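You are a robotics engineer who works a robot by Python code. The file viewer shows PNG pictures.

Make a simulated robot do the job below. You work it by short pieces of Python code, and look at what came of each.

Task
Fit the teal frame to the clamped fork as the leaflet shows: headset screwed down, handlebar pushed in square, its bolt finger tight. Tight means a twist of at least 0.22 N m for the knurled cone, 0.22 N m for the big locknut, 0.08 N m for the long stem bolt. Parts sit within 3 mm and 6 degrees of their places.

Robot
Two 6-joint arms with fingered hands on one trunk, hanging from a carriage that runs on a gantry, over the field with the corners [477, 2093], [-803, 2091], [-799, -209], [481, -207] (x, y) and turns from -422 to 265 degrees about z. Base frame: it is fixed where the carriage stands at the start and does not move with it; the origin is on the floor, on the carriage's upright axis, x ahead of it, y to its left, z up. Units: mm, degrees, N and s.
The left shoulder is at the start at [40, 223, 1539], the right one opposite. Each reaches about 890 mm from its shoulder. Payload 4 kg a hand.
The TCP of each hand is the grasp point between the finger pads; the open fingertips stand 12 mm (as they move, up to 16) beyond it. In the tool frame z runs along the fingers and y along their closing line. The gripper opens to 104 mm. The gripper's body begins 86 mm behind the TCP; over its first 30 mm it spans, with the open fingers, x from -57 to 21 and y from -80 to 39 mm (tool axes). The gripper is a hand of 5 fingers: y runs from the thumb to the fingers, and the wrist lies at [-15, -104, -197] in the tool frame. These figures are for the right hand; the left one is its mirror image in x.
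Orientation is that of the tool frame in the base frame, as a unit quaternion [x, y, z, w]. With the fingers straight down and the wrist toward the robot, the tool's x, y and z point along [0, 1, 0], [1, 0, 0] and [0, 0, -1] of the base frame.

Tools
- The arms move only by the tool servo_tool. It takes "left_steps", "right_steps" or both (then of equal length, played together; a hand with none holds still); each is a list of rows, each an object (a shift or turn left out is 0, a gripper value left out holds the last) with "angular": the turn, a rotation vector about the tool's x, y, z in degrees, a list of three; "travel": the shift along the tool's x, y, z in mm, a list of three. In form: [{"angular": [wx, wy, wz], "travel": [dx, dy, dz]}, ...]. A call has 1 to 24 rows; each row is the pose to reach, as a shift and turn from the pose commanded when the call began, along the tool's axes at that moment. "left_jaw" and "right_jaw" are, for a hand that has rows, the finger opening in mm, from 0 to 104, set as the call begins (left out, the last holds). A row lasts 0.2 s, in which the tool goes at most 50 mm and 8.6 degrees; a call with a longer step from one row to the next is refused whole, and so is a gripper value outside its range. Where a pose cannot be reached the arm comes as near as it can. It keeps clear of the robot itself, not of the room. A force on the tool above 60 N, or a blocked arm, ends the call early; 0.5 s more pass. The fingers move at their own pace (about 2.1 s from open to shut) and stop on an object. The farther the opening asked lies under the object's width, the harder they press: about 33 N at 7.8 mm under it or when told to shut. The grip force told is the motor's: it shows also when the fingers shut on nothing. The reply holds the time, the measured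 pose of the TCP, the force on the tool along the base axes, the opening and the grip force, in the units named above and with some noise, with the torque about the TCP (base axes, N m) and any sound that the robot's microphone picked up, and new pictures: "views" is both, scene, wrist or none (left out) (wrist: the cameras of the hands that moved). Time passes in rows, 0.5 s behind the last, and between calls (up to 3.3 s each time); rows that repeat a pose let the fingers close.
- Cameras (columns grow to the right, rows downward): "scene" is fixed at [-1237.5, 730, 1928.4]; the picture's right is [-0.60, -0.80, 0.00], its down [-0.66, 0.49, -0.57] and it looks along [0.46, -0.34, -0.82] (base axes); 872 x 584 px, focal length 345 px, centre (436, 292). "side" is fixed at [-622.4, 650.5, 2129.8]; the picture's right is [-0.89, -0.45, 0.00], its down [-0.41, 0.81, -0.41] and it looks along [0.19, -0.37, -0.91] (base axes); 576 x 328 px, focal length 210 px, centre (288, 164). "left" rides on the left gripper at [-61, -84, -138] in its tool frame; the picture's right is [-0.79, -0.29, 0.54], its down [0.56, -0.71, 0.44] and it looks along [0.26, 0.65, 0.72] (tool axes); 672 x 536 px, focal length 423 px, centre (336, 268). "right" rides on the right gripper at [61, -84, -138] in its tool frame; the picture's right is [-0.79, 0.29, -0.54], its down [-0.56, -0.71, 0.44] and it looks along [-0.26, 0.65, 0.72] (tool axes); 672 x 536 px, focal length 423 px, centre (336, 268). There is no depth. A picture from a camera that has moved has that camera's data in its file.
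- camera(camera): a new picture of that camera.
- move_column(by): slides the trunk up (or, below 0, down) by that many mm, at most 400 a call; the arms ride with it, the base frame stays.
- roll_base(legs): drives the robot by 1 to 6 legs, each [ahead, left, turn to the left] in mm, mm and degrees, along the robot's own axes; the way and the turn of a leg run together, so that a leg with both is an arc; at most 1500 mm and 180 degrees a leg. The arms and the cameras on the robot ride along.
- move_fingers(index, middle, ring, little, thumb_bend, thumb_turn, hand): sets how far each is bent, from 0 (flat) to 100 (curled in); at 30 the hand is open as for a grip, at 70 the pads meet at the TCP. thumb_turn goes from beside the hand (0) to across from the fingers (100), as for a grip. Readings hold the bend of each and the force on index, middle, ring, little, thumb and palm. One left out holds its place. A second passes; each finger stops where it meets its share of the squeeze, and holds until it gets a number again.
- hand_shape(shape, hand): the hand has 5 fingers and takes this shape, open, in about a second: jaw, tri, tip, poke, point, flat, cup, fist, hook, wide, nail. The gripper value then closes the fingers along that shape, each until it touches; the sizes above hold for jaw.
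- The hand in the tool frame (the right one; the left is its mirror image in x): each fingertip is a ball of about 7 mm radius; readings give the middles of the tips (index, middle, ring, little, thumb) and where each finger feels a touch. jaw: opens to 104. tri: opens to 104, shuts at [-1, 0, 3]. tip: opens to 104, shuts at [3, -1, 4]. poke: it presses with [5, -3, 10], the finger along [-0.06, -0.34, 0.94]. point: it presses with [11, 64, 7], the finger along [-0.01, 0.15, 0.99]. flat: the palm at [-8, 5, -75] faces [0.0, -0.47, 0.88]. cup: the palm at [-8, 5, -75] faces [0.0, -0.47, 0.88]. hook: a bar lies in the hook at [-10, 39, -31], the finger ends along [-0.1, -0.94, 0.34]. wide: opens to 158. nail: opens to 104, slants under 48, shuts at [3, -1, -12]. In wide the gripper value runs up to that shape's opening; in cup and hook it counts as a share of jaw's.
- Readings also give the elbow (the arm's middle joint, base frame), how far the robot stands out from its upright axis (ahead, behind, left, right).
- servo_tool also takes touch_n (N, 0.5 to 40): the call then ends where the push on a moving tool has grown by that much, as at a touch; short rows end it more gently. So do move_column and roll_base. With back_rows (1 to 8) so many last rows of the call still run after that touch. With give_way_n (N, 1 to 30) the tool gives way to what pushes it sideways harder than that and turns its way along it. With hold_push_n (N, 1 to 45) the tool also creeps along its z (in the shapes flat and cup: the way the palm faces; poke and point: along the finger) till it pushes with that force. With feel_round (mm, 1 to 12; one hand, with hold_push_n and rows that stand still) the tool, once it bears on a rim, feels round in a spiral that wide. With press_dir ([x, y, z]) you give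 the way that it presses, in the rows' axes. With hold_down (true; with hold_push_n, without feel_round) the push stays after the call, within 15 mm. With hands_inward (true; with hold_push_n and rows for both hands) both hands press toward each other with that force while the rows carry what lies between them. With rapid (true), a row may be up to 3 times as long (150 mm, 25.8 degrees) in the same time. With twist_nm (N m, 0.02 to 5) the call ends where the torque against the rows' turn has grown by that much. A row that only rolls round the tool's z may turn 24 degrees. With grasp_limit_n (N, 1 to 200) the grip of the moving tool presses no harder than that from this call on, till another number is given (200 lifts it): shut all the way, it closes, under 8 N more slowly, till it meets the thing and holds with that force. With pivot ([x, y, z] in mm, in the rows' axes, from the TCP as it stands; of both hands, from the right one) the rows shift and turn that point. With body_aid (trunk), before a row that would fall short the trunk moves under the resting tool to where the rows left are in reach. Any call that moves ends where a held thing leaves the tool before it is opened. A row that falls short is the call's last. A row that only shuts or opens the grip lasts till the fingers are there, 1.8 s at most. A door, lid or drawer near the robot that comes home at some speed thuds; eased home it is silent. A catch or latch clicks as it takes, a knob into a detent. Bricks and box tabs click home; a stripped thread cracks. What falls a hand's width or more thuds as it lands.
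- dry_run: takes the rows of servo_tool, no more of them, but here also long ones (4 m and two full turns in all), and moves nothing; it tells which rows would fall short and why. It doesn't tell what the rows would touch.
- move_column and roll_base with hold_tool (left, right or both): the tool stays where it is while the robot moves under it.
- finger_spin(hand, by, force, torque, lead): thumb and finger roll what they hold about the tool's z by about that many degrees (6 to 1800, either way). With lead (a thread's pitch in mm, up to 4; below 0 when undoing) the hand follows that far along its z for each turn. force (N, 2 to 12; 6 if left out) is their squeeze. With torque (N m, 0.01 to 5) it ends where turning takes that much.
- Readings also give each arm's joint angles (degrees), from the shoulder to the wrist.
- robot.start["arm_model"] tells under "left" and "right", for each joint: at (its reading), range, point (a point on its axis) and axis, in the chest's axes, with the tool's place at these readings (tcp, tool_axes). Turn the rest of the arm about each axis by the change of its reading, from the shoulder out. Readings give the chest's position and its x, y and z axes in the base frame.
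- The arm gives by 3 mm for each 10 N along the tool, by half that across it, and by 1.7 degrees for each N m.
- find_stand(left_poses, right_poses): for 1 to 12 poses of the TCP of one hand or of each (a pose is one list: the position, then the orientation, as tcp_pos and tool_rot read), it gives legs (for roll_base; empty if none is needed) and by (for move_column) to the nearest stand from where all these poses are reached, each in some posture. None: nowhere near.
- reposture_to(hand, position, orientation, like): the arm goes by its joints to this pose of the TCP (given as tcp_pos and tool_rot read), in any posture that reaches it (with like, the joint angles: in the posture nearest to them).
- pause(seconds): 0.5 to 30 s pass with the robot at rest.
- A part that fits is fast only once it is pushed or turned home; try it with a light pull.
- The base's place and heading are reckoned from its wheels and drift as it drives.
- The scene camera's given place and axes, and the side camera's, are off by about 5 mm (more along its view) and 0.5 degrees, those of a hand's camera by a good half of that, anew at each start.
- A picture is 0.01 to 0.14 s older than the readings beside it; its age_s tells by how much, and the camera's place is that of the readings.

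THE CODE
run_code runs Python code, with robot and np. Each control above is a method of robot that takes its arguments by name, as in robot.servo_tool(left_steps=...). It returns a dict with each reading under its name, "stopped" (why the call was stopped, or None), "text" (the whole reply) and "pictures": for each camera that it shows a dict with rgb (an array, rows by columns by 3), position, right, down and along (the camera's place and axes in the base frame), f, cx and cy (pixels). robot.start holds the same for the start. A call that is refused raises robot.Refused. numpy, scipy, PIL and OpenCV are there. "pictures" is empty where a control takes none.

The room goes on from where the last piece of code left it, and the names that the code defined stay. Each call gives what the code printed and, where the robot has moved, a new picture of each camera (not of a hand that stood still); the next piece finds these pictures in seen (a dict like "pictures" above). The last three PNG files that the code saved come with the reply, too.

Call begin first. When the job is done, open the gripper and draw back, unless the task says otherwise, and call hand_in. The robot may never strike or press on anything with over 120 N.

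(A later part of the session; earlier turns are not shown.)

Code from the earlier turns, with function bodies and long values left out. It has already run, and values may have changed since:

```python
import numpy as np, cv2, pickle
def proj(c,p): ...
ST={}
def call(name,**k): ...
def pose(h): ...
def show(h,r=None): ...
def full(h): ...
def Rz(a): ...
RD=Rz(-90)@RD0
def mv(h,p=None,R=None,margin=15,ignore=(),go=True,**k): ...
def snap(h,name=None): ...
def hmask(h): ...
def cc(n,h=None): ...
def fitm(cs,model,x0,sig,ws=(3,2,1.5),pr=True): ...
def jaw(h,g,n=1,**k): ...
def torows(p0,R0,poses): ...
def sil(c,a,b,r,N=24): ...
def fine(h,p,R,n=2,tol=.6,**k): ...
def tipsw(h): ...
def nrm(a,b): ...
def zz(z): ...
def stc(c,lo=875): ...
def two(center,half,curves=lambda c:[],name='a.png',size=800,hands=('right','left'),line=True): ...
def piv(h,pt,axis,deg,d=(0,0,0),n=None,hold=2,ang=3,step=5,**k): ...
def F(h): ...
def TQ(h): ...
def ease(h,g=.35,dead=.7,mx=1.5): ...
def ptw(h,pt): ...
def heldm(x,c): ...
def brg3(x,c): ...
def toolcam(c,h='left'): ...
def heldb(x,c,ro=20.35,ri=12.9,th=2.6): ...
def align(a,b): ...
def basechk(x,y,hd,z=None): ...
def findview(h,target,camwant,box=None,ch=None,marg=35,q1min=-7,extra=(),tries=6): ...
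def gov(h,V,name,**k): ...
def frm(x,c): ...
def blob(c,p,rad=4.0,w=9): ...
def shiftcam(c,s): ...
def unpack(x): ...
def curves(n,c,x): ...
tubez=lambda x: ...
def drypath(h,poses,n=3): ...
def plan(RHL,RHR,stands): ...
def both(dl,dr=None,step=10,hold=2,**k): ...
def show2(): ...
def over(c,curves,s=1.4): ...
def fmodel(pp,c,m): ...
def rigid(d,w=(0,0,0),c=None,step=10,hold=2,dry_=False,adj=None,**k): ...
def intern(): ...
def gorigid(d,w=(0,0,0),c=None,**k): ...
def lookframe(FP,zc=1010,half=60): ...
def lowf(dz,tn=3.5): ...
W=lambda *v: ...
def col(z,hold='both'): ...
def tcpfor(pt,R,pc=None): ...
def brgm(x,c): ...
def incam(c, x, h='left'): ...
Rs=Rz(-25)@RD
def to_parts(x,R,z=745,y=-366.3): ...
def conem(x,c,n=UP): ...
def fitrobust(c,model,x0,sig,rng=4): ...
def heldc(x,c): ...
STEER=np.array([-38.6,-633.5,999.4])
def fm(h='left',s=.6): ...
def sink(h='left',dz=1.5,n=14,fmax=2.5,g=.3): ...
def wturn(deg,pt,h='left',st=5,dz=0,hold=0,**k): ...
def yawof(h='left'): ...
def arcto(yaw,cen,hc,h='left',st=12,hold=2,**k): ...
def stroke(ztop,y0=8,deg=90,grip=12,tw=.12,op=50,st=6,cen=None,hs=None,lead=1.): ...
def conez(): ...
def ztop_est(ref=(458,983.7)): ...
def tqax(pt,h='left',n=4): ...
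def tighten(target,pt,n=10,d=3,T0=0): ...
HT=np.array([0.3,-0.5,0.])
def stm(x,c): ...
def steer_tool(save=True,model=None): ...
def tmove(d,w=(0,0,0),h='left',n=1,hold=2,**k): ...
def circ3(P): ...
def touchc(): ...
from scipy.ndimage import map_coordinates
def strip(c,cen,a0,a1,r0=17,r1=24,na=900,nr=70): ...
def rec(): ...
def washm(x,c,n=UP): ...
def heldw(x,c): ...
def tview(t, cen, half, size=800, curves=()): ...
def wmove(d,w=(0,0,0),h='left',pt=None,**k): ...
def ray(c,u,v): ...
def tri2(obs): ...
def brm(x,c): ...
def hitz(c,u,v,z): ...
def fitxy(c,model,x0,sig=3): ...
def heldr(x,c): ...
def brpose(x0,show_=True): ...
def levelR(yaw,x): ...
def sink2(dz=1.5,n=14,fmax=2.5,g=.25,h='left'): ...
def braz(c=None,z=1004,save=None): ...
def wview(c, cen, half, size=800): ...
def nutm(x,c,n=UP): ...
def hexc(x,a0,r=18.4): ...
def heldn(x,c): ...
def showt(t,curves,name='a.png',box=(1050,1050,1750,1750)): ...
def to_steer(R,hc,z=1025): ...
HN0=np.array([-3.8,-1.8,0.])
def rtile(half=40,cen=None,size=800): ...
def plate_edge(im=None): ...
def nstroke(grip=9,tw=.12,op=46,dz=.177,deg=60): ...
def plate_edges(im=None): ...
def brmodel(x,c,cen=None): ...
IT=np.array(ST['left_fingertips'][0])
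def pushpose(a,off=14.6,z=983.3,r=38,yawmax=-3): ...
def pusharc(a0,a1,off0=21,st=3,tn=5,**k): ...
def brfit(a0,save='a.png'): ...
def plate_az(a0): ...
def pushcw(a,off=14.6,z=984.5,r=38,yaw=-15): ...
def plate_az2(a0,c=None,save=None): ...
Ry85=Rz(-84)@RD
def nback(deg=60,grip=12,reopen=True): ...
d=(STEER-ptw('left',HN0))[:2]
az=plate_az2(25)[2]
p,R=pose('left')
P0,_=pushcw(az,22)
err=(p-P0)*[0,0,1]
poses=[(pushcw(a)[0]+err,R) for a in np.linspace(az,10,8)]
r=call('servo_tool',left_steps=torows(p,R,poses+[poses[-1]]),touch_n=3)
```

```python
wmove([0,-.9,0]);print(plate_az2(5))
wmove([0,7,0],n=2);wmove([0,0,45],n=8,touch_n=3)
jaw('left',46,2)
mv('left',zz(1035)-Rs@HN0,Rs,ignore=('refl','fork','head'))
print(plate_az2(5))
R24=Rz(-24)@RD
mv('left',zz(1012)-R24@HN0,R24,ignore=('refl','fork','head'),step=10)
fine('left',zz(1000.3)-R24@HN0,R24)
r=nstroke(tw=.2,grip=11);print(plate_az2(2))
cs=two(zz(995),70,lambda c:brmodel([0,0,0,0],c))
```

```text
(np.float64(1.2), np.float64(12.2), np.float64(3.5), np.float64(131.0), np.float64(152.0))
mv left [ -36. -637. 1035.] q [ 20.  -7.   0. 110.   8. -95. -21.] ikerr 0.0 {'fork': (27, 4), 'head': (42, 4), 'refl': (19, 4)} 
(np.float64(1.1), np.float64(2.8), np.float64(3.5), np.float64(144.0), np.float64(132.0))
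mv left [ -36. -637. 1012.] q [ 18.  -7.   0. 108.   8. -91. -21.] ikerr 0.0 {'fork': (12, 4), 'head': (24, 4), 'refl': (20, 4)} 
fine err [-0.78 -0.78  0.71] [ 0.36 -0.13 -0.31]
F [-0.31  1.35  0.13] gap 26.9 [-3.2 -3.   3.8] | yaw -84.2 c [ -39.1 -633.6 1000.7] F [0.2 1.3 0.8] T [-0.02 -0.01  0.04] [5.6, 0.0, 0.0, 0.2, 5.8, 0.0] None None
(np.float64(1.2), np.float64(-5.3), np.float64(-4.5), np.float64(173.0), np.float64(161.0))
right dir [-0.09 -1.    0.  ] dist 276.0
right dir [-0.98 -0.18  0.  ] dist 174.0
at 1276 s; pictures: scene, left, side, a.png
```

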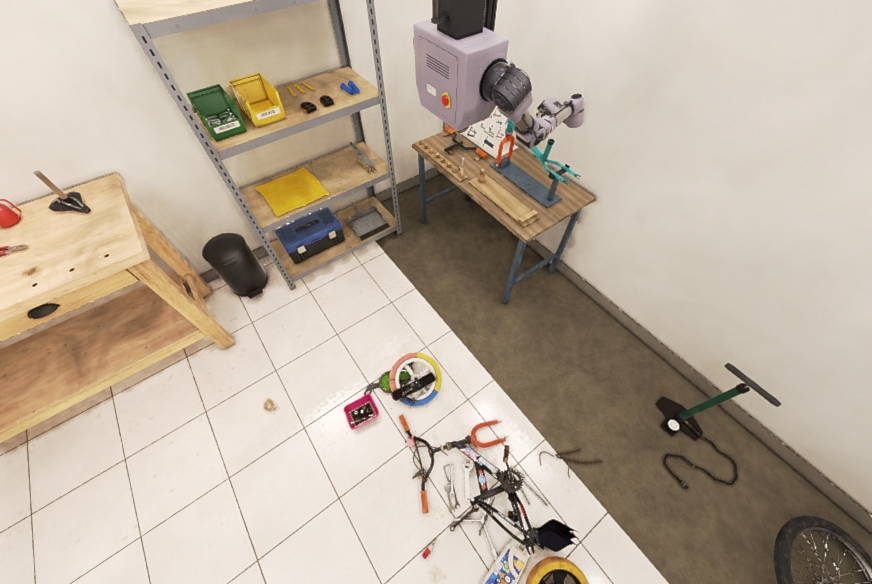

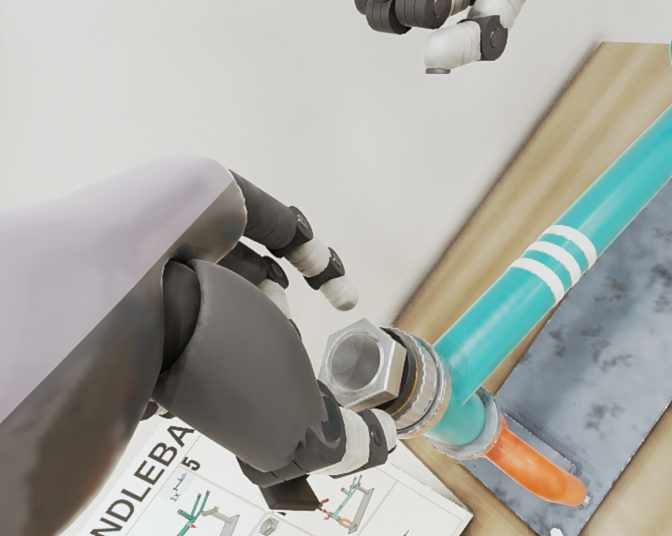

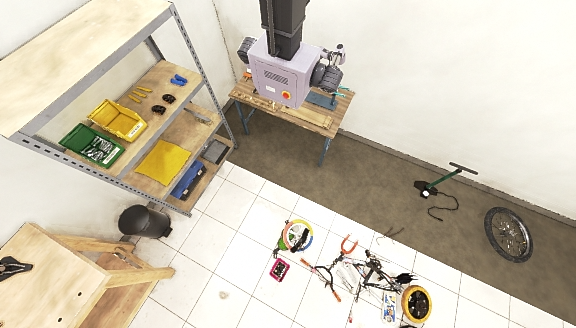

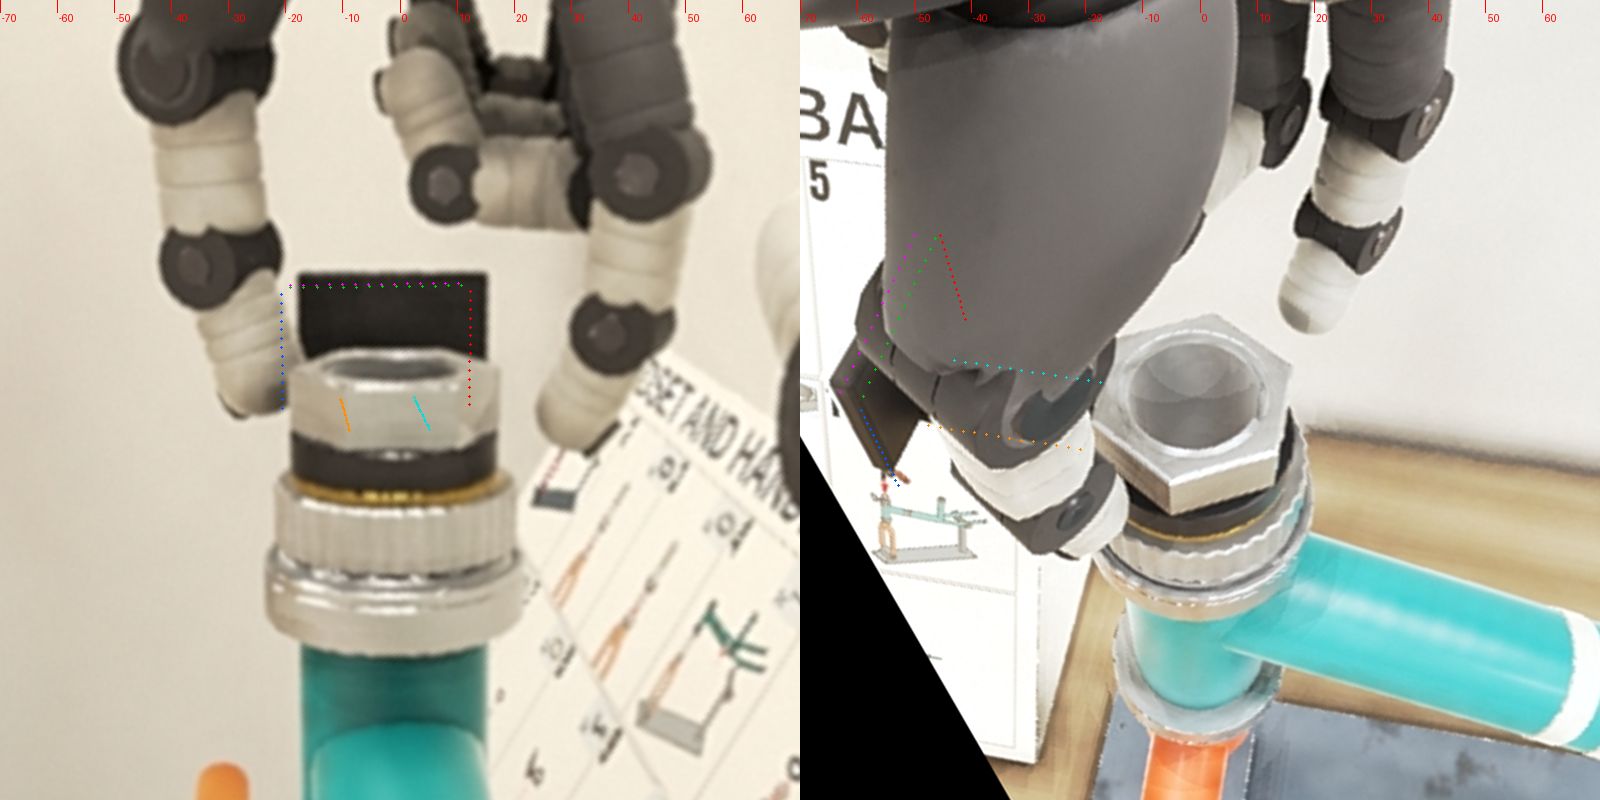

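```python
def nudge_ccw(a0,a1,tn=3):
    global IT
    wmove([0,0,1035-pose('left')[0][2]],n=6,touch_n=3)
    jaw('left',78,2);call('move_fingers',middle=100,ring=100,little=100,hand='left');IT=np.array(ST['left_fingertips'][0])
    p,R=pushpose(a0,22,1030,yawmax=-10);mv('left',p,R,ignore=('refl','fork','head'))
    p,R=pushpose(a0,22,1008,yawmax=-10);fine('left',p,R)
    r=wmove([0,0,985-tipsw('left')[0][2]],n=10,touch_n=2.5);show('left')
    for i in range(14):
        r=wmove([0,1.2 if i<4 else .7,0],n=1,hold=2);m=plate_az2(a0+3);f=F('left');print(m,f,ST['left_finger forces'][0])
        if m[1]>=a1 or ST['left_finger forces'][0]>tn:break
nudge_ccw(-5,0.8)
cs=two(zz(995),70,lambda c:brmodel([0,0,0,0],c))
```

```text
mv left [  16. -616. 1034.] q [ 15.  -1.   0. 115.   5. -94.  -8.] ikerr 0.0 {'fork': (32, 0), 'refl': (16, 0)} 
fine err [-0.33  0.26 -0.19] [0.29 0.03 0.2 ]
left p [  15.9 -616.   990. ] F [0.7 0.  0.1] T [ 0.    0.   -0.04] gap 77.7 grip 0.0 ff [0.0, 0.0, 0.0, 0.1, 0.0, 0.0] stop None
(np.float64(1.1), np.float64(-5.2), np.float64(-2.2), np.float64(139.0), np.float64(62.0)) [-1.2 -0.1  0. ] 0.1
(np.float64(1.1), np.float64(-5.2), np.float64(-0.4), np.float64(154.0), np.float64(77.0)) [ 0.3 -0.5  0.1] 0.0
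(np.float64(1.2), np.float64(-5.2), np.float64(1.4), np.float64(146.0), np.float64(91.0)) [-0.4 -0.8  0.7] 0.1
(np.float64(1.2), np.float64(-5.2), np.float64(2.3), np.float64(143.0), np.float64(70.0)) [ 0.3 -0.4  0.5] 0.1
(np.float64(1.1), np.float64(-5.2), np.float64(4.1), np.float64(146.0), np.float64(96.0)) [-0.2 -0.4 -0.4] 0.0
(np.float64(1.2), np.float64(-5.2), np.float64(3.8), np.float64(150.0), np.float64(101.0)) [-0.2 -0.2 -0.3] 0.0
(np.float64(1.2), np.float64(-5.2), np.float64(4.4), np.float64(151.0), np.float64(103.0)) [-0.1 -0.1 -0.1] 0.0
(np.float64(1.2), np.float64(-5.2), np.float64(5.3), np.float64(156.0), np.float64(102.0)) [ 0.6 -0.2 -1.1] 0.1
(np.float64(1.1), np.float64(-5.2), np.float64(6.4), np.float64(147.0), np.float64(86.0)) [-0.2  0.   0. ] 0.3
(np.float64(1.2), np.float64(-5.2), np.float64(7.0), np.float64(157.0), np.float64(105.0)) [-0.3 -0.9 -0.1] 0.5
(np.float64(1.2), np.float64(-5.2), np.float64(7.0), np.float64(155.0), np.float64(104.0)) [ 0.2 -0.1 -0.3] 0.6
(np.float64(1.2), np.float64(-5.1), np.float64(7.7), np.float64(150.0), np.float64(111.0)) [ 0.2 -1.8 -0.1] 1.0
(np.float64(1.2), np.float64(-5.1), np.float64(7.9), np.float64(143.0), np.float64(98.0)) [-0.8 -2.1  0.4] 1.3
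(np.float64(1.2), np.float64(-5.1), np.float64(7.9), np.float64(151.0), np.float64(104.0)) [ 0.8 -1.7  0. ] 1.1
right dir [-0.09 -1.    0.  ] dist 276.0
right dir [-1.    0.08  0.  ] dist 180.0
at 1295 s; pictures: scene, left, side, a.png
```

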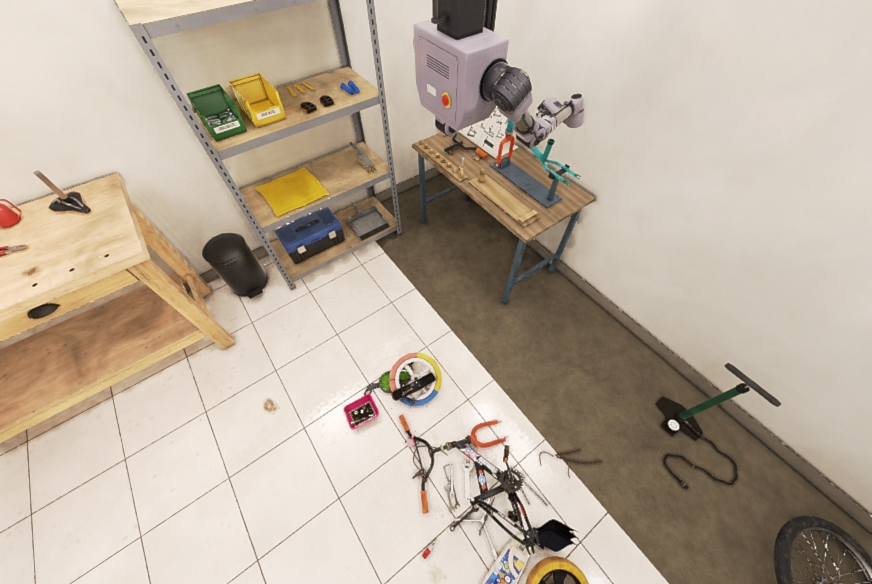

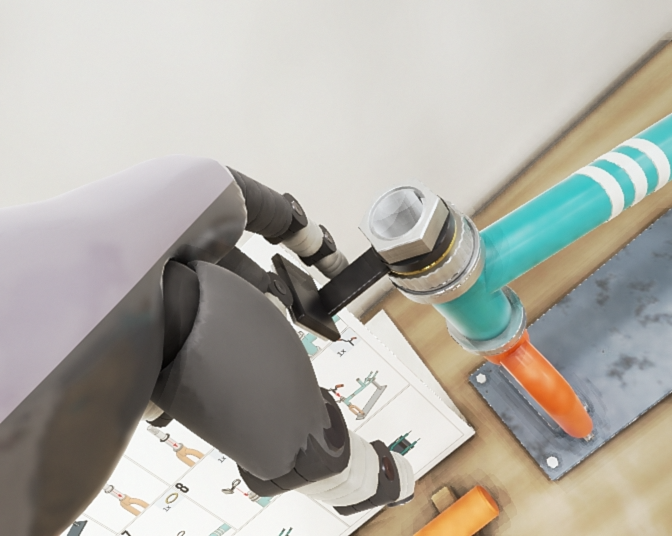

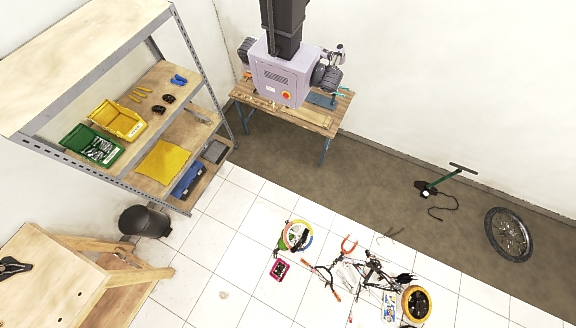

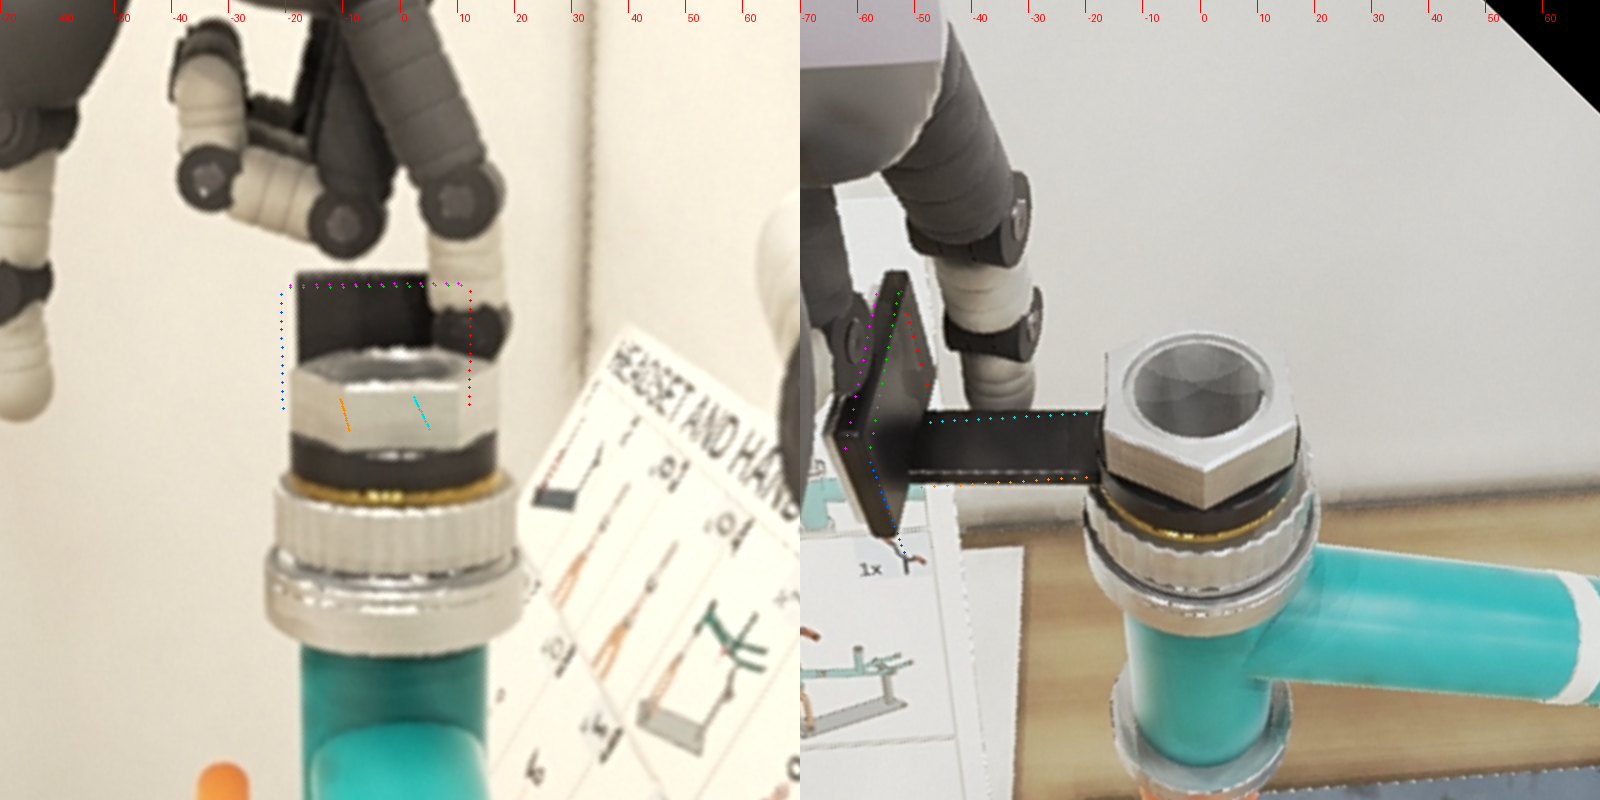

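```python
def to_nut(yaw,z=1000.4):
    wmove([0,0,1038-pose('left')[0][2]],n=8,touch_n=3)
    if ST['left_bend'][1]>97 or ST['left_shape']!='tip': call('hand_shape',shape='tip',hand='left')
    jaw('left',46,2)
    y0=max(min(yawof(),-20),-85);Ry_=Rz(y0)@RD
    mv('left',zz(1035)-Ry_@HN0,Ry_,ignore=('refl','fork','head'))
    arcto(yaw,zz(1030),HN0,st=8,hold=1);Ry_=Rz(yaw)@RD
    mv('left',zz(1012)-Ry_@HN0,Ry_,ignore=('refl','fork','head'),step=10)
    fine('left',zz(z)-Ry_@HN0,Ry_)
wmove([0,-7,0],n=2)
to_nut(-84)
nback(30)
print(plate_az2(-3))
nudge_ccw(-4,2.0,tn=1.2)
```

```text
mv left [ -36. -636. 1035.] q [ 19.  -8.   0. 110.   4. -94. -18.] ikerr 0.0 {'fork': (26, 0), 'head': (42, 0), 'refl': (17, 0)} 
mv left [ -40. -637. 1012.] q [  31.    4.    0.   90.   44. -111.  -65.] ikerr 0.0 {'fork': (14, 4), 'head': (25, 4), 'refl': (6, 4)} 
fine err [-1.37 -0.35  0.69] [-0.09 -0.02 -0.21]
F [0.49 0.63 0.4 ] 29.4 [-3.  -3.1  2.8]
yaw -69.3 c [ -38.9 -633.1 1000.6] F [ 1.4 -2.6  0.6] T [-0.04  0.03 -0.04] [9.3, 0.1, 0.0, 0.0, 10.2, 0.0] None None
yaw -54.4 c [ -38.6 -633.4 1001.1] F [ 1.5 -1.9 -0.5] T [-0.03 -0.01 -0.05] [9.1, 0.0, 0.0, 0.0, 10.6, 0.1] None None
(np.float64(1.2), np.float64(-15.0), np.float64(-4.2), np.float64(121.0), np.float64(69.0))
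mv left [  15. -615. 1034.] q [ 15.  -1.   0. 115.   5. -94.  -8.] ikerr 0.0 {'fork': (27, 0), 'head': (42, 0), 'refl': (15, 4)} 
fine err [-0.53  3.03 -2.4 ] [ 0.   -0.37 -0.23]
left p [  15.7 -615.5  989.1] F [-0.6  0.1  0.7] T [ 0.03  0.01 -0.02] gap 77.9 grip 0.1 ff [0.1, 0.1, 0.0, 0.1, 0.1, 0.0] stop None
(np.float64(1.1), np.float64(-5.1), np.float64(-2.4), np.float64(146.0), np.float64(73.0)) [0.7 0.6 0.4] 0.0
(np.float64(1.1), np.float64(-5.1), np.float64(-0.6), np.float64(149.0), np.float64(91.0)) [-0.8 -0.4 -0.2] 0.0
(np.float64(1.2), np.float64(-5.1), np.float64(0.7), np.float64(161.0), np.float64(92.0)) [0.1 0.3 0.6] 0.0
(np.float64(1.2), np.float64(-5.1), np.float64(2.5), np.float64(163.0), np.float64(92.0)) [-0.7 -0.2 -1. ] 0.0
(np.float64(1.2), np.float64(-5.2), np.float64(2.4), np.float64(163.0), np.float64(85.0)) [-0.2 -0.1 -0.3] 0.0
(np.float64(1.0), np.float64(-5.1), np.float64(3.9), np.float64(154.0), np.float64(104.0)) [ 0.9  0.3 -0.1] 0.0
(np.float64(1.2), np.float64(-5.1), np.float64(4.9), np.float64(151.0), np.float64(105.0)) [-0.9  0.3 -0.3] 0.0
(np.float64(1.2), np.float64(-5.1), np.float64(5.3), np.float64(142.0), np.float64(103.0)) [ 0.5 -0.6  0.1] 0.1
(np.float64(1.2), np.float64(-4.1), np.float64(-11.2), np.float64(157.0), np.float64(70.0)) [ 0.4  0.7 -0.8] 0.1
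(np.float64(1.2), np.float64(-3.2), np.float64(6.7), np.float64(160.0), np.float64(73.0)) [-0.9 -1.2  0.5] 0.1
(np.float64(1.2), np.float64(-2.0), np.float64(7.3), np.float64(155.0), np.float64(83.0)) [-0.2  0.4 -1.1] 0.1
(np.float64(1.1), np.float64(-1.6), np.float64(8.1), np.float64(148.0), np.float64(94.0)) [-0.7  0.   0.1] 0.1
(np.float64(1.1), np.float64(-0.0), np.float64(9.0), np.float64(151.0), np.float64(106.0)) [ 0.3  0.1 -0.8] 0.1
(np.float64(1.2), np.float64(-0.0), np.float64(9.0), np.float64(154.0), np.float64(103.0)) [0.2 0.1 0.5] 0.1
at 1333 s; pictures: scene, side
```

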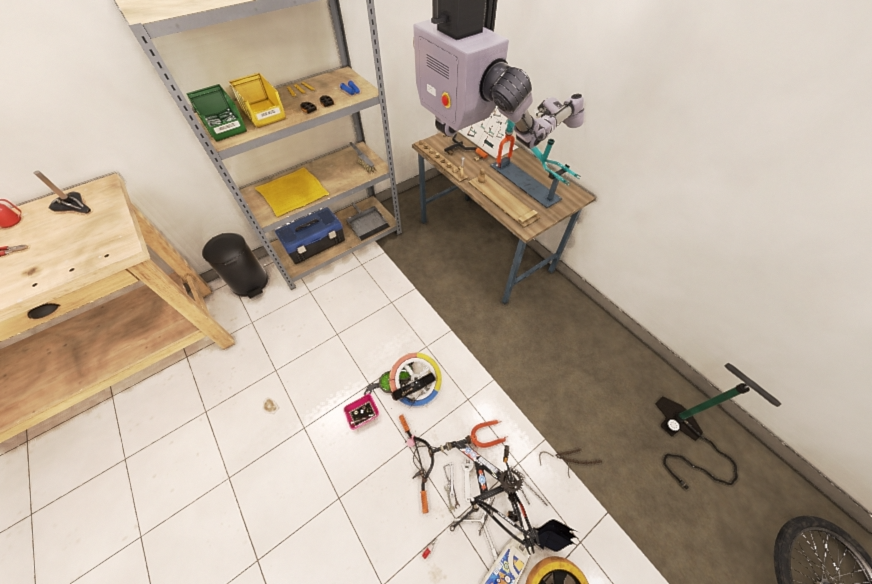

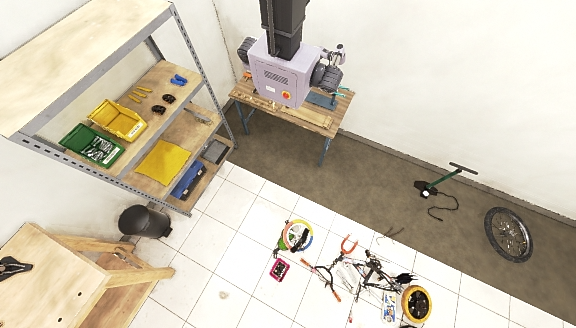

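```python
for i in range(4):
    wmove([0,.7,0],n=1,hold=2);m=plate_az2(2);print(m)
    if m[1]>=1.6:break
wmove([0,-7,0],n=2)
to_nut(-54)
print(plate_az2(2))
jaw('left',10,4,grasp_limit_n=11);print(fm(),ST['left_touch'])
r=wturn(36,HN0,st=3,dz=.1,twist_nm=.2)
jaw('left',46,1);wturn(-66,HN0,st=11,hold=2)
print(plate_az2(2))
cs=two(zz(995),70,lambda c:brmodel([0,0,0,0],c))
```

```text
(np.float64(1.1), np.float64(2.1), np.float64(10.7), np.float64(154.0), np.float64(99.0))
mv left [ -36. -636. 1035.] q [ 19.  -8.   0. 110.   4. -94. -18.] ikerr 0.0 {'fork': (26, 0), 'head': (43, 0), 'refl': (19, 0)} 
mv left [ -38. -638. 1012.] q [  23.    2.    0.  102.   31. -100.  -42.] ikerr 0.0 {'fork': (14, 4), 'head': (25, 4), 'refl': (9, 4)} 
fine err [-0.55 -0.82  2.11] [0.3  0.04 0.3 ]
(np.float64(1.1), np.float64(2.6), np.float64(2.9), np.float64(46.0), np.float64(151.0))
[1.5  0.95 0.28] [[-5.3, 12.6, 3.8], None, None, None, [-1.5, -18.9, 2.2]]
yaw -89.8 c [ -38.7 -633.8 1001.4] F [ 0.6  0.6 -0.2] T [0.02 0.   0.03] [3.6, 0.0, 0.1, 0.1, 4.6, 0.0] None None
yaw -23.8 c [ -39.8 -634.  1001.7] F [-0.5  0.5  0.3] T [-0.03 -0.02 -0.01] [0.1, 0.0, 0.0, 0.0, 0.0, 0.1] None None
(np.float64(1.2), np.float64(-2.3), np.float64(2.3), np.float64(104.0), np.float64(152.0))
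right dir [-0.09 -1.    0.  ] dist 276.0
right dir [-0.98 -0.2   0.  ] dist 175.0
at 1353 s; pictures: scene, left, side, a.png
```

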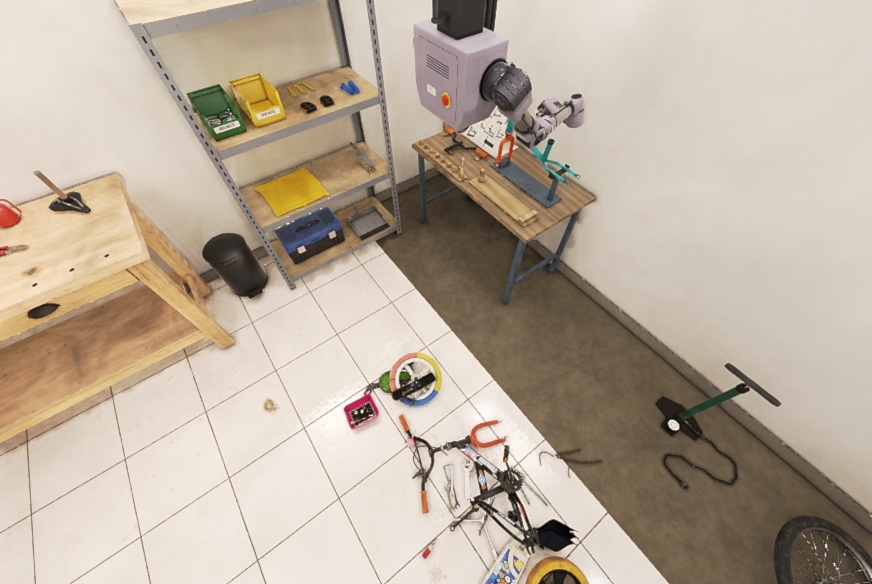

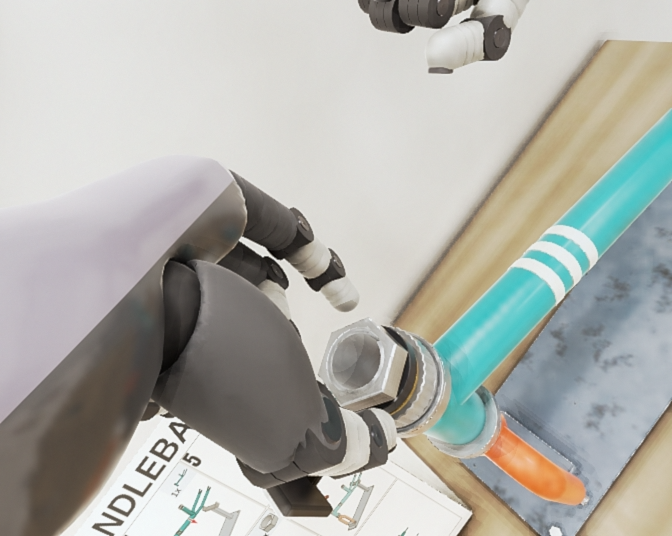

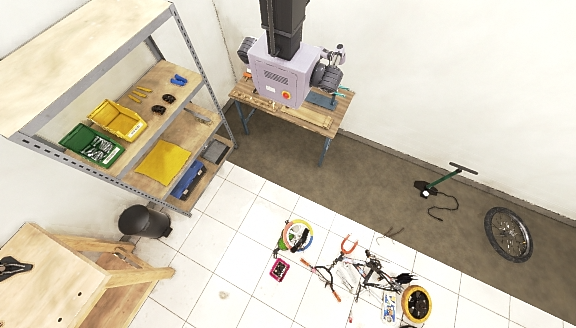

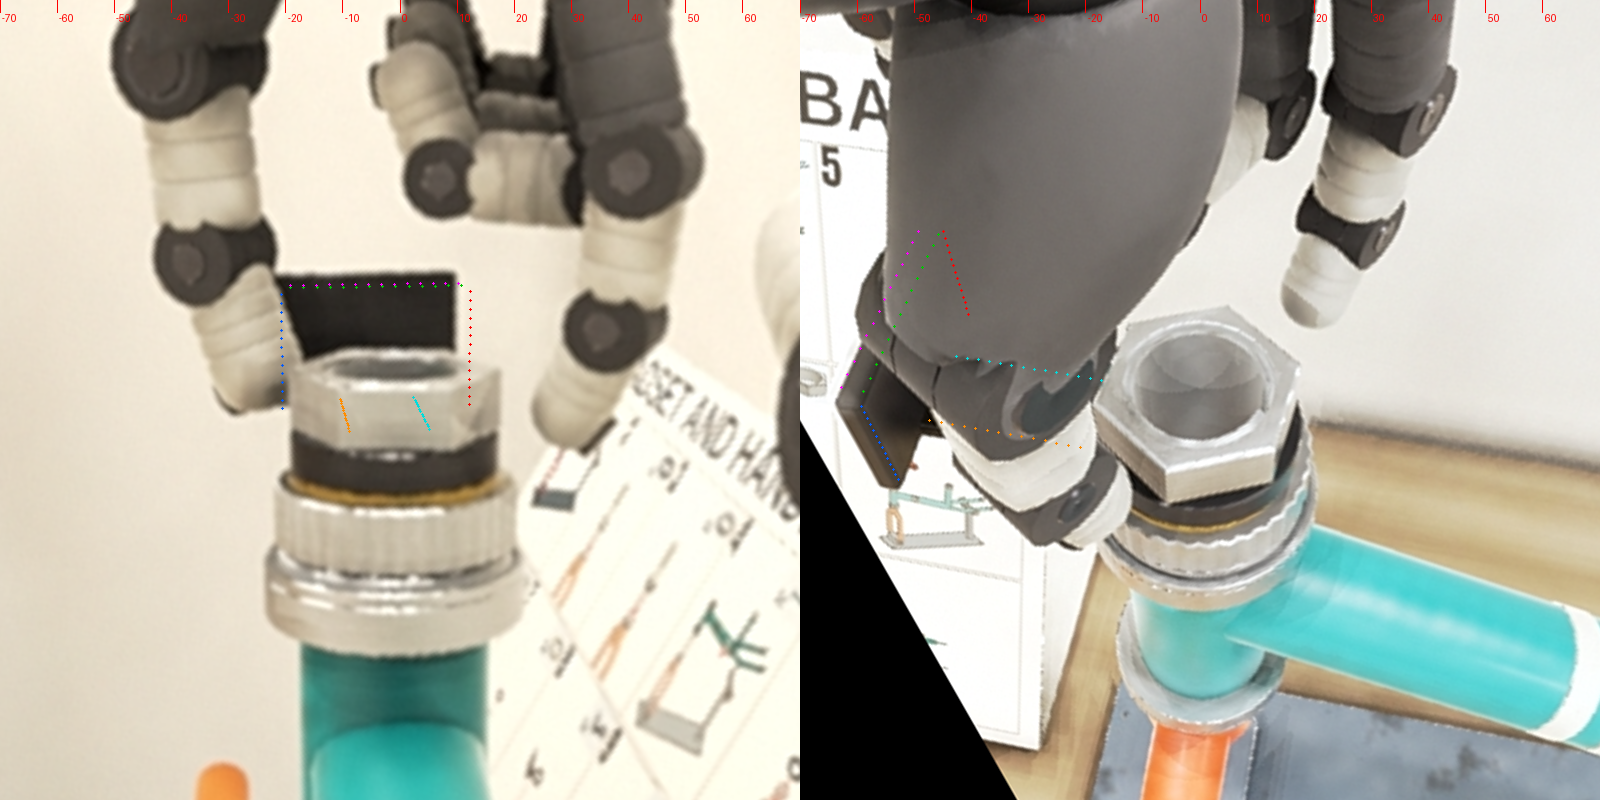

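```python
import inspect
full('left'); full('right')
print(STEER,HN0,HT)
print(yawof(), ptw('left',HN0))
two(np.array([-38.6,-633.5,990]),55,name='a.png')
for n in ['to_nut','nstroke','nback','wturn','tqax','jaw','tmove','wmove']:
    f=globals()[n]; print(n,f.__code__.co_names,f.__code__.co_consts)
```

```text
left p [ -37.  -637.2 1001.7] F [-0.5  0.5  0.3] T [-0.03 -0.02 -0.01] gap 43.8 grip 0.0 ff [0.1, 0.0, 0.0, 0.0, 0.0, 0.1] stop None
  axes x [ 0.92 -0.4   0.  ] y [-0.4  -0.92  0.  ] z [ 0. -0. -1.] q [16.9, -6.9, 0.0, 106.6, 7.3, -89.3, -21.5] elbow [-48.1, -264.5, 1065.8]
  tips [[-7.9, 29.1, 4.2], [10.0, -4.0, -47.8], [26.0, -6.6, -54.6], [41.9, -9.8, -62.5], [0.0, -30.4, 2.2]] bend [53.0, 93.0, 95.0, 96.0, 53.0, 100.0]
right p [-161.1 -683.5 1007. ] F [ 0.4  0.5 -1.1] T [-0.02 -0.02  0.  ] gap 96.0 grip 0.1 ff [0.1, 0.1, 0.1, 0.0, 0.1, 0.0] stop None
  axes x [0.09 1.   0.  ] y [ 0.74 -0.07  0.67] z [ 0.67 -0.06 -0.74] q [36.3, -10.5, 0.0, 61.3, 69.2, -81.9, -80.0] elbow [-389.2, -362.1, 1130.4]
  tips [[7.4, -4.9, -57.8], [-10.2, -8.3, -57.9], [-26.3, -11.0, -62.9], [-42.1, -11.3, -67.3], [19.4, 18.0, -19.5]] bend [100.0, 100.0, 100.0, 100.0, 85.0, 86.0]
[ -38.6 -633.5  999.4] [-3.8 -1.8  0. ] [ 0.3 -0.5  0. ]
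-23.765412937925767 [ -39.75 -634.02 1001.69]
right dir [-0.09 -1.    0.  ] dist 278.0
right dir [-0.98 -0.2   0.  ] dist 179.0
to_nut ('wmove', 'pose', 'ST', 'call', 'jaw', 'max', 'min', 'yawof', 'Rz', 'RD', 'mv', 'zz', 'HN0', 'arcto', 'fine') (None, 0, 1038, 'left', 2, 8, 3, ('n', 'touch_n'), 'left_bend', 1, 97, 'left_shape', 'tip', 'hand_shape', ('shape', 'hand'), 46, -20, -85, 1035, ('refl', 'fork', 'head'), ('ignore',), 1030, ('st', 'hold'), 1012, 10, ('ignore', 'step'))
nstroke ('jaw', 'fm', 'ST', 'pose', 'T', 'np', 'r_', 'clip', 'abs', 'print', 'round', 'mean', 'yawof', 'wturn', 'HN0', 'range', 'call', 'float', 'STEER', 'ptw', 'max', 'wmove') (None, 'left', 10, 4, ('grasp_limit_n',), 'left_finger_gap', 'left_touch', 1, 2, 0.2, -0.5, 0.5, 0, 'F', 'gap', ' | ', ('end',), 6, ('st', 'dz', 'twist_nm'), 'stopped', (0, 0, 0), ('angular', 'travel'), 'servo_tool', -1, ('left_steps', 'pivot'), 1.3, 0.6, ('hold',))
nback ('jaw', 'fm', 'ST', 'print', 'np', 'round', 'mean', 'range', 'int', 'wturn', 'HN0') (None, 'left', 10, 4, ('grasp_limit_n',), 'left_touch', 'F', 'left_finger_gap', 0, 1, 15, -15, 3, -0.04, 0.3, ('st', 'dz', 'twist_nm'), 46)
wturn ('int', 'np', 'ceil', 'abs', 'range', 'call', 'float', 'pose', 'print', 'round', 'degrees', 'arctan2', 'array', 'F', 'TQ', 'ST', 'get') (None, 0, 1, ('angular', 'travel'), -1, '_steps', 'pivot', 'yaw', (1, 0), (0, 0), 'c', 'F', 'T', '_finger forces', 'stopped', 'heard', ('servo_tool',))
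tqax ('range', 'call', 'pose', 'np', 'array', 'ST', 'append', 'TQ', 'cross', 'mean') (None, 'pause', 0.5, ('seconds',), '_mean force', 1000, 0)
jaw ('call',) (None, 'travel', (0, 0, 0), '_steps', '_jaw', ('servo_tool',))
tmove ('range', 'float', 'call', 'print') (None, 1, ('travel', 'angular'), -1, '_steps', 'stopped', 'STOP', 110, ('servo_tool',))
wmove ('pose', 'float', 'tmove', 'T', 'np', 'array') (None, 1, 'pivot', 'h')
at 1353 s; pictures: a.png
```

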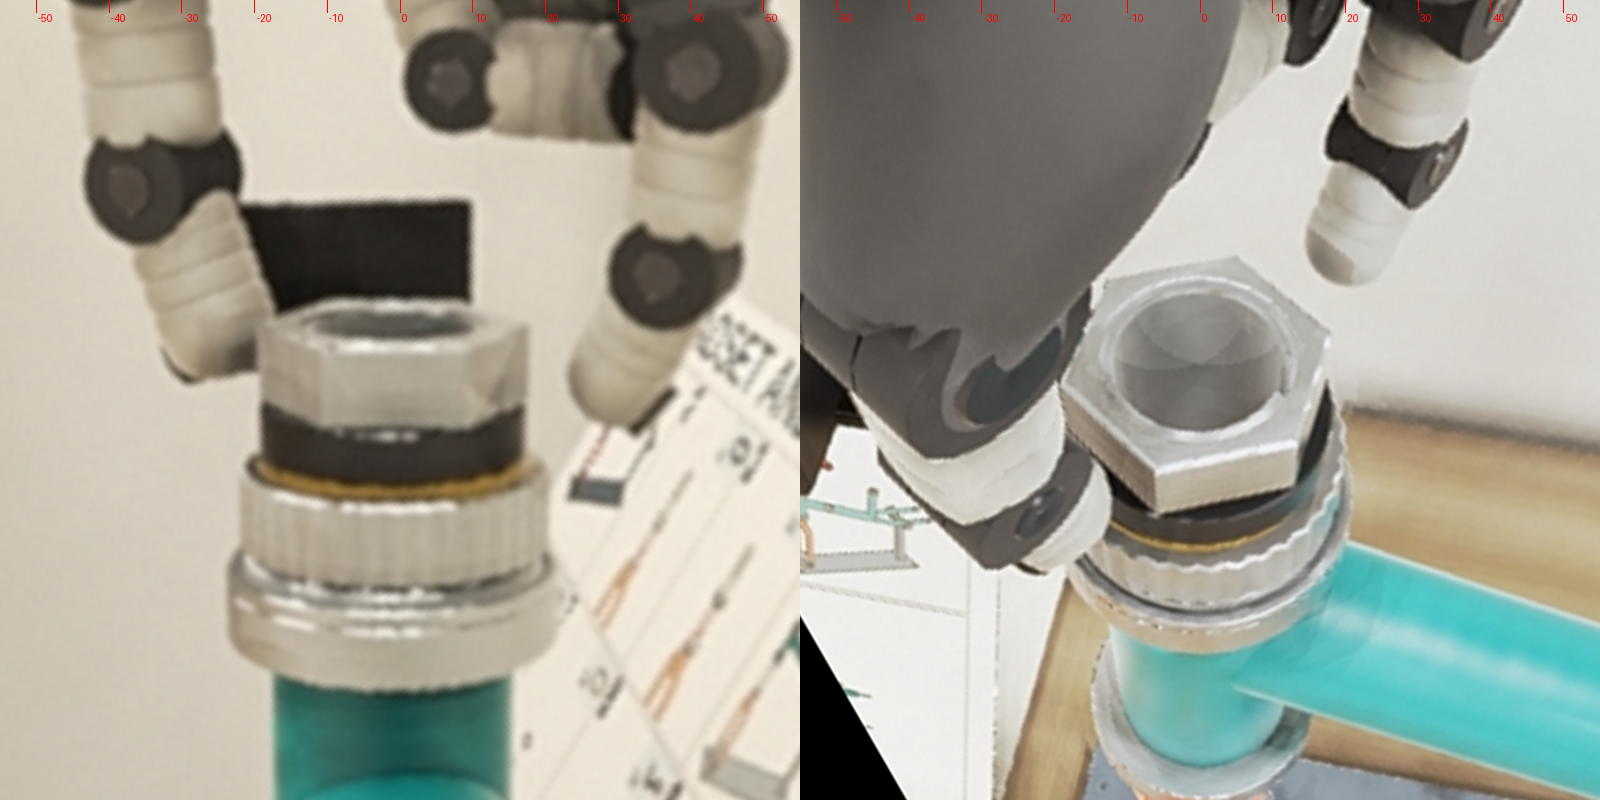

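```python
wturn(6,HN0,st=3,hold=2)
c=ptw('left',HN0); wmove([STEER[0]-c[0],STEER[1]-c[1],1000.4-c[2]])
T0=tqax(HN0); print('T0',T0, ptw('left',HN0))
jaw('left',10,4,grasp_limit_n=14)
print(fm(),ST['left_finger_gap'],ST['left_touch'],ST['left_finger forces'])
print('T',tqax(HN0))
for i in range(4):
    wturn(10,HN0,st=3.4,dz=0.03,hold=1)
    print('   T',np.round(tqax(HN0,n=2),3),ST['left_finger_gap'],ST['left_touch'])
two(np.array([-38.6,-633.5,990]),55,name='a.png')
```

```text
yaw -29.8 c [ -40.  -634.  1001.5] F [-0.6 -0.2 -0.1] T [0. 0. 0.] [0.0, 0.1, 0.0, 0.1, 0.0, 0.0] None None
T0 (array([-0.01, -0.02,  0.02]), array([ 0.04, -0.11,  0.04])) [ -37.61 -634.66 1000.41]
[-0.9   0.15  2.88] 23.6 [[-6.9, 13.7, 4.8], None, None, None, [1.1, -19.7, 1.7]] [14.0, 0.1, 0.1, 0.1, 11.4, 0.0]
T (array([-0.04,  0.04,  0.01]), array([-1.34,  0.41,  2.89]))
yaw -39.9 c [ -38.1 -632.9 1000.9] F [-1.4 -0.8  3.1] T [-0.03  0.06  0.07] [15.8, 0.0, 0.0, 0.0, 12.0, 0.1] None None
   T [[-0.03  0.05  0.07]
 [-1.14 -0.68  2.83]] 22.2 [[-6.5, 13.0, 4.7], None, None, None, [1.1, -17.6, 2.4]]
yaw -49.5 c [ -38.  -634.1 1000.9] F [-2.6  1.3  3. ] T [-0.01  0.04  0.04] [14.2, 0.0, 0.0, 0.1, 11.9, 0.1] None None
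   T [[-0.02  0.06  0.02]
 [-2.39  1.17  2.9 ]] 21.7 [[-6.2, 13.1, 4.2], None, None, None, [0.6, -18.3, 1.6]]
yaw -59.6 c [ -37.8 -633.9 1001.4] F [-2.7  2.2  7.1] T [ 0.   -0.07  0.03] [0.0, 0.1, 0.1, 0.1, 0.1, 0.0] None None
   T [[-0.04 -0.05  0.05]
 [-2.67  0.82  4.34]] 18.6 [[-7.6, 14.6, 4.9], None, None, None, [1.4, -17.1, 1.7]]
yaw -69.5 c [ -38.2 -633.4 1001.3] F [-1.9 -0.4  0.4] T [-0.01  0.04  0.02] [15.2, 0.1, 0.0, 0.0, 12.1, 0.0] None None
   T [[ 0.07  0.09  0.03]
 [-2.85  1.24  3.85]] 18.4 [[-7.0, 13.7, 3.7], None, None, None, [0.6, -18.0, 3.0]]
right dir [-0.09 -1.    0.  ] dist 278.0
right dir [-0.82  0.57  0.  ] dist 179.0
at 1369 s; pictures: scene, left, side, a.png
```

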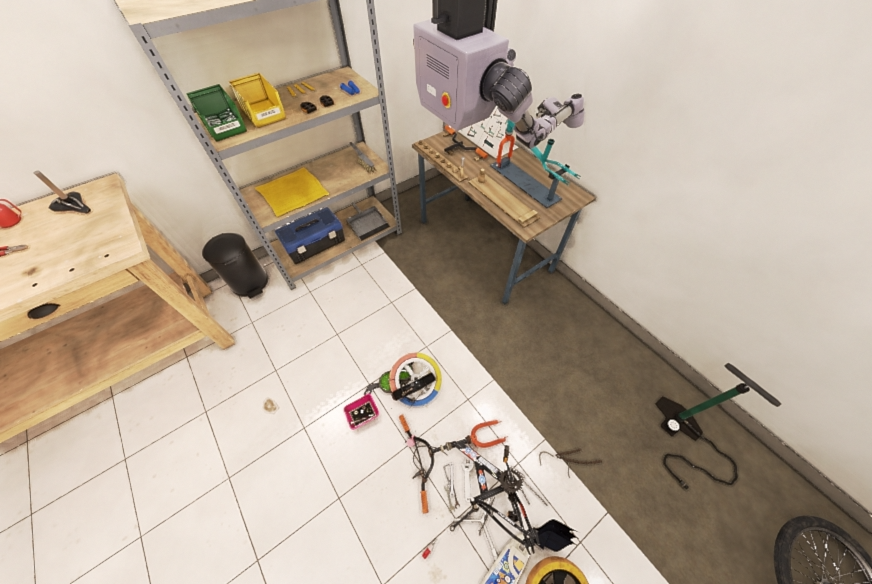

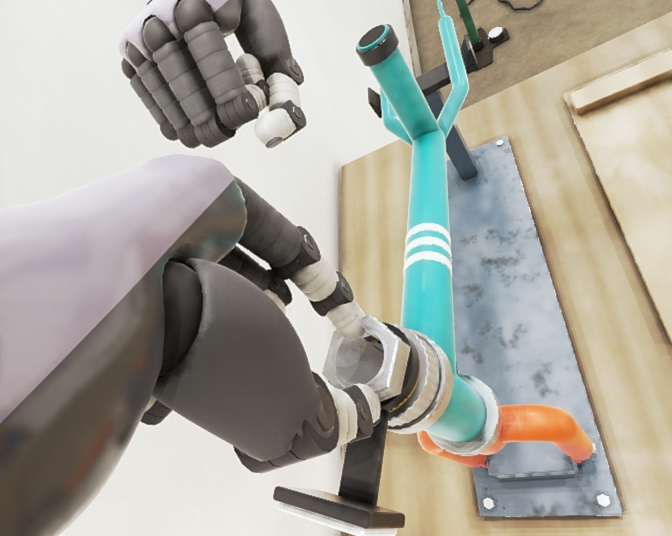

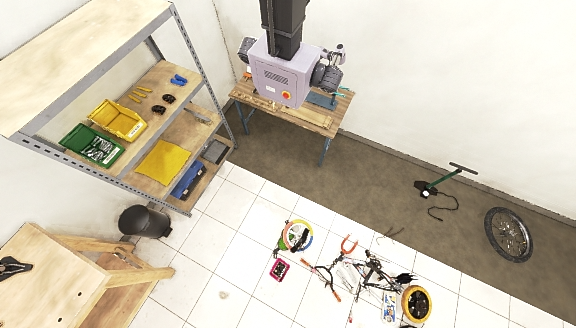

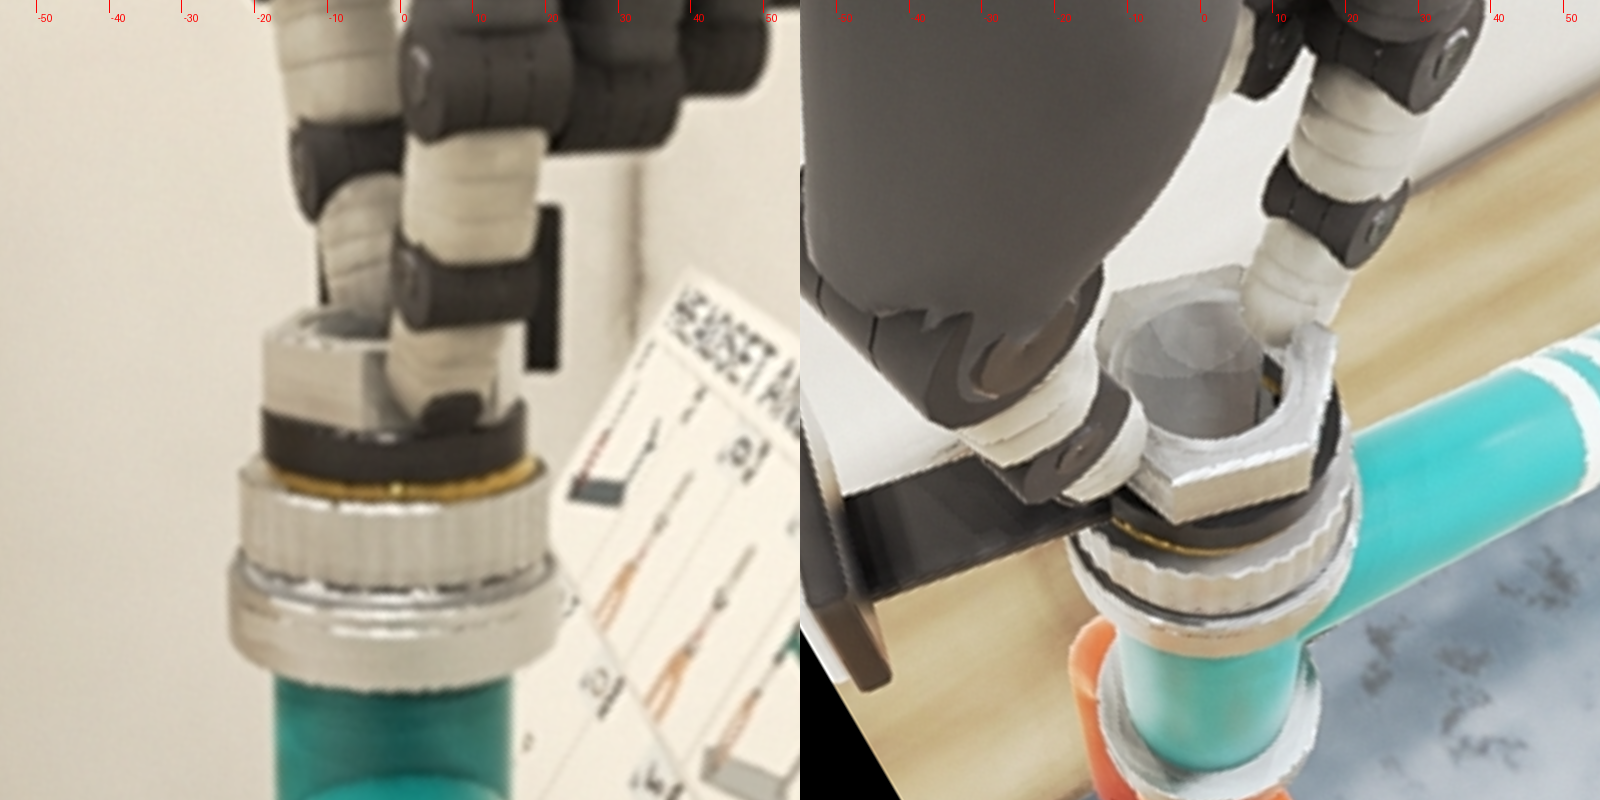

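```python
jaw('left',46,5)
print(fm(),ST['left_finger_gap'])
wmove([0,0,4],n=2)
wturn(-45,HN0,st=9,hold=2)
print(plate_az2(-12))
two(np.array([-30,-633.5,990]),60,name='a.png')
```

```text
[ 0.34 -0.1   0.26] 46.6
yaw -24.8 c [ -37.4 -633.4 1004.3] F [ 0.3 -0.4  0.6] T [ 0.01 -0.02  0.01] [0.0, 0.0, 0.1, 0.0, 0.0, 0.1] None None
(np.float64(1.0), np.float64(-13.7), np.float64(-12.9), np.float64(155.0), np.float64(144.0))
right dir [-0.09 -1.    0.  ] dist 286.0
right dir [-0.97 -0.24  0.  ] dist 183.0
at 1375 s; pictures: scene, left, side, a.png
```

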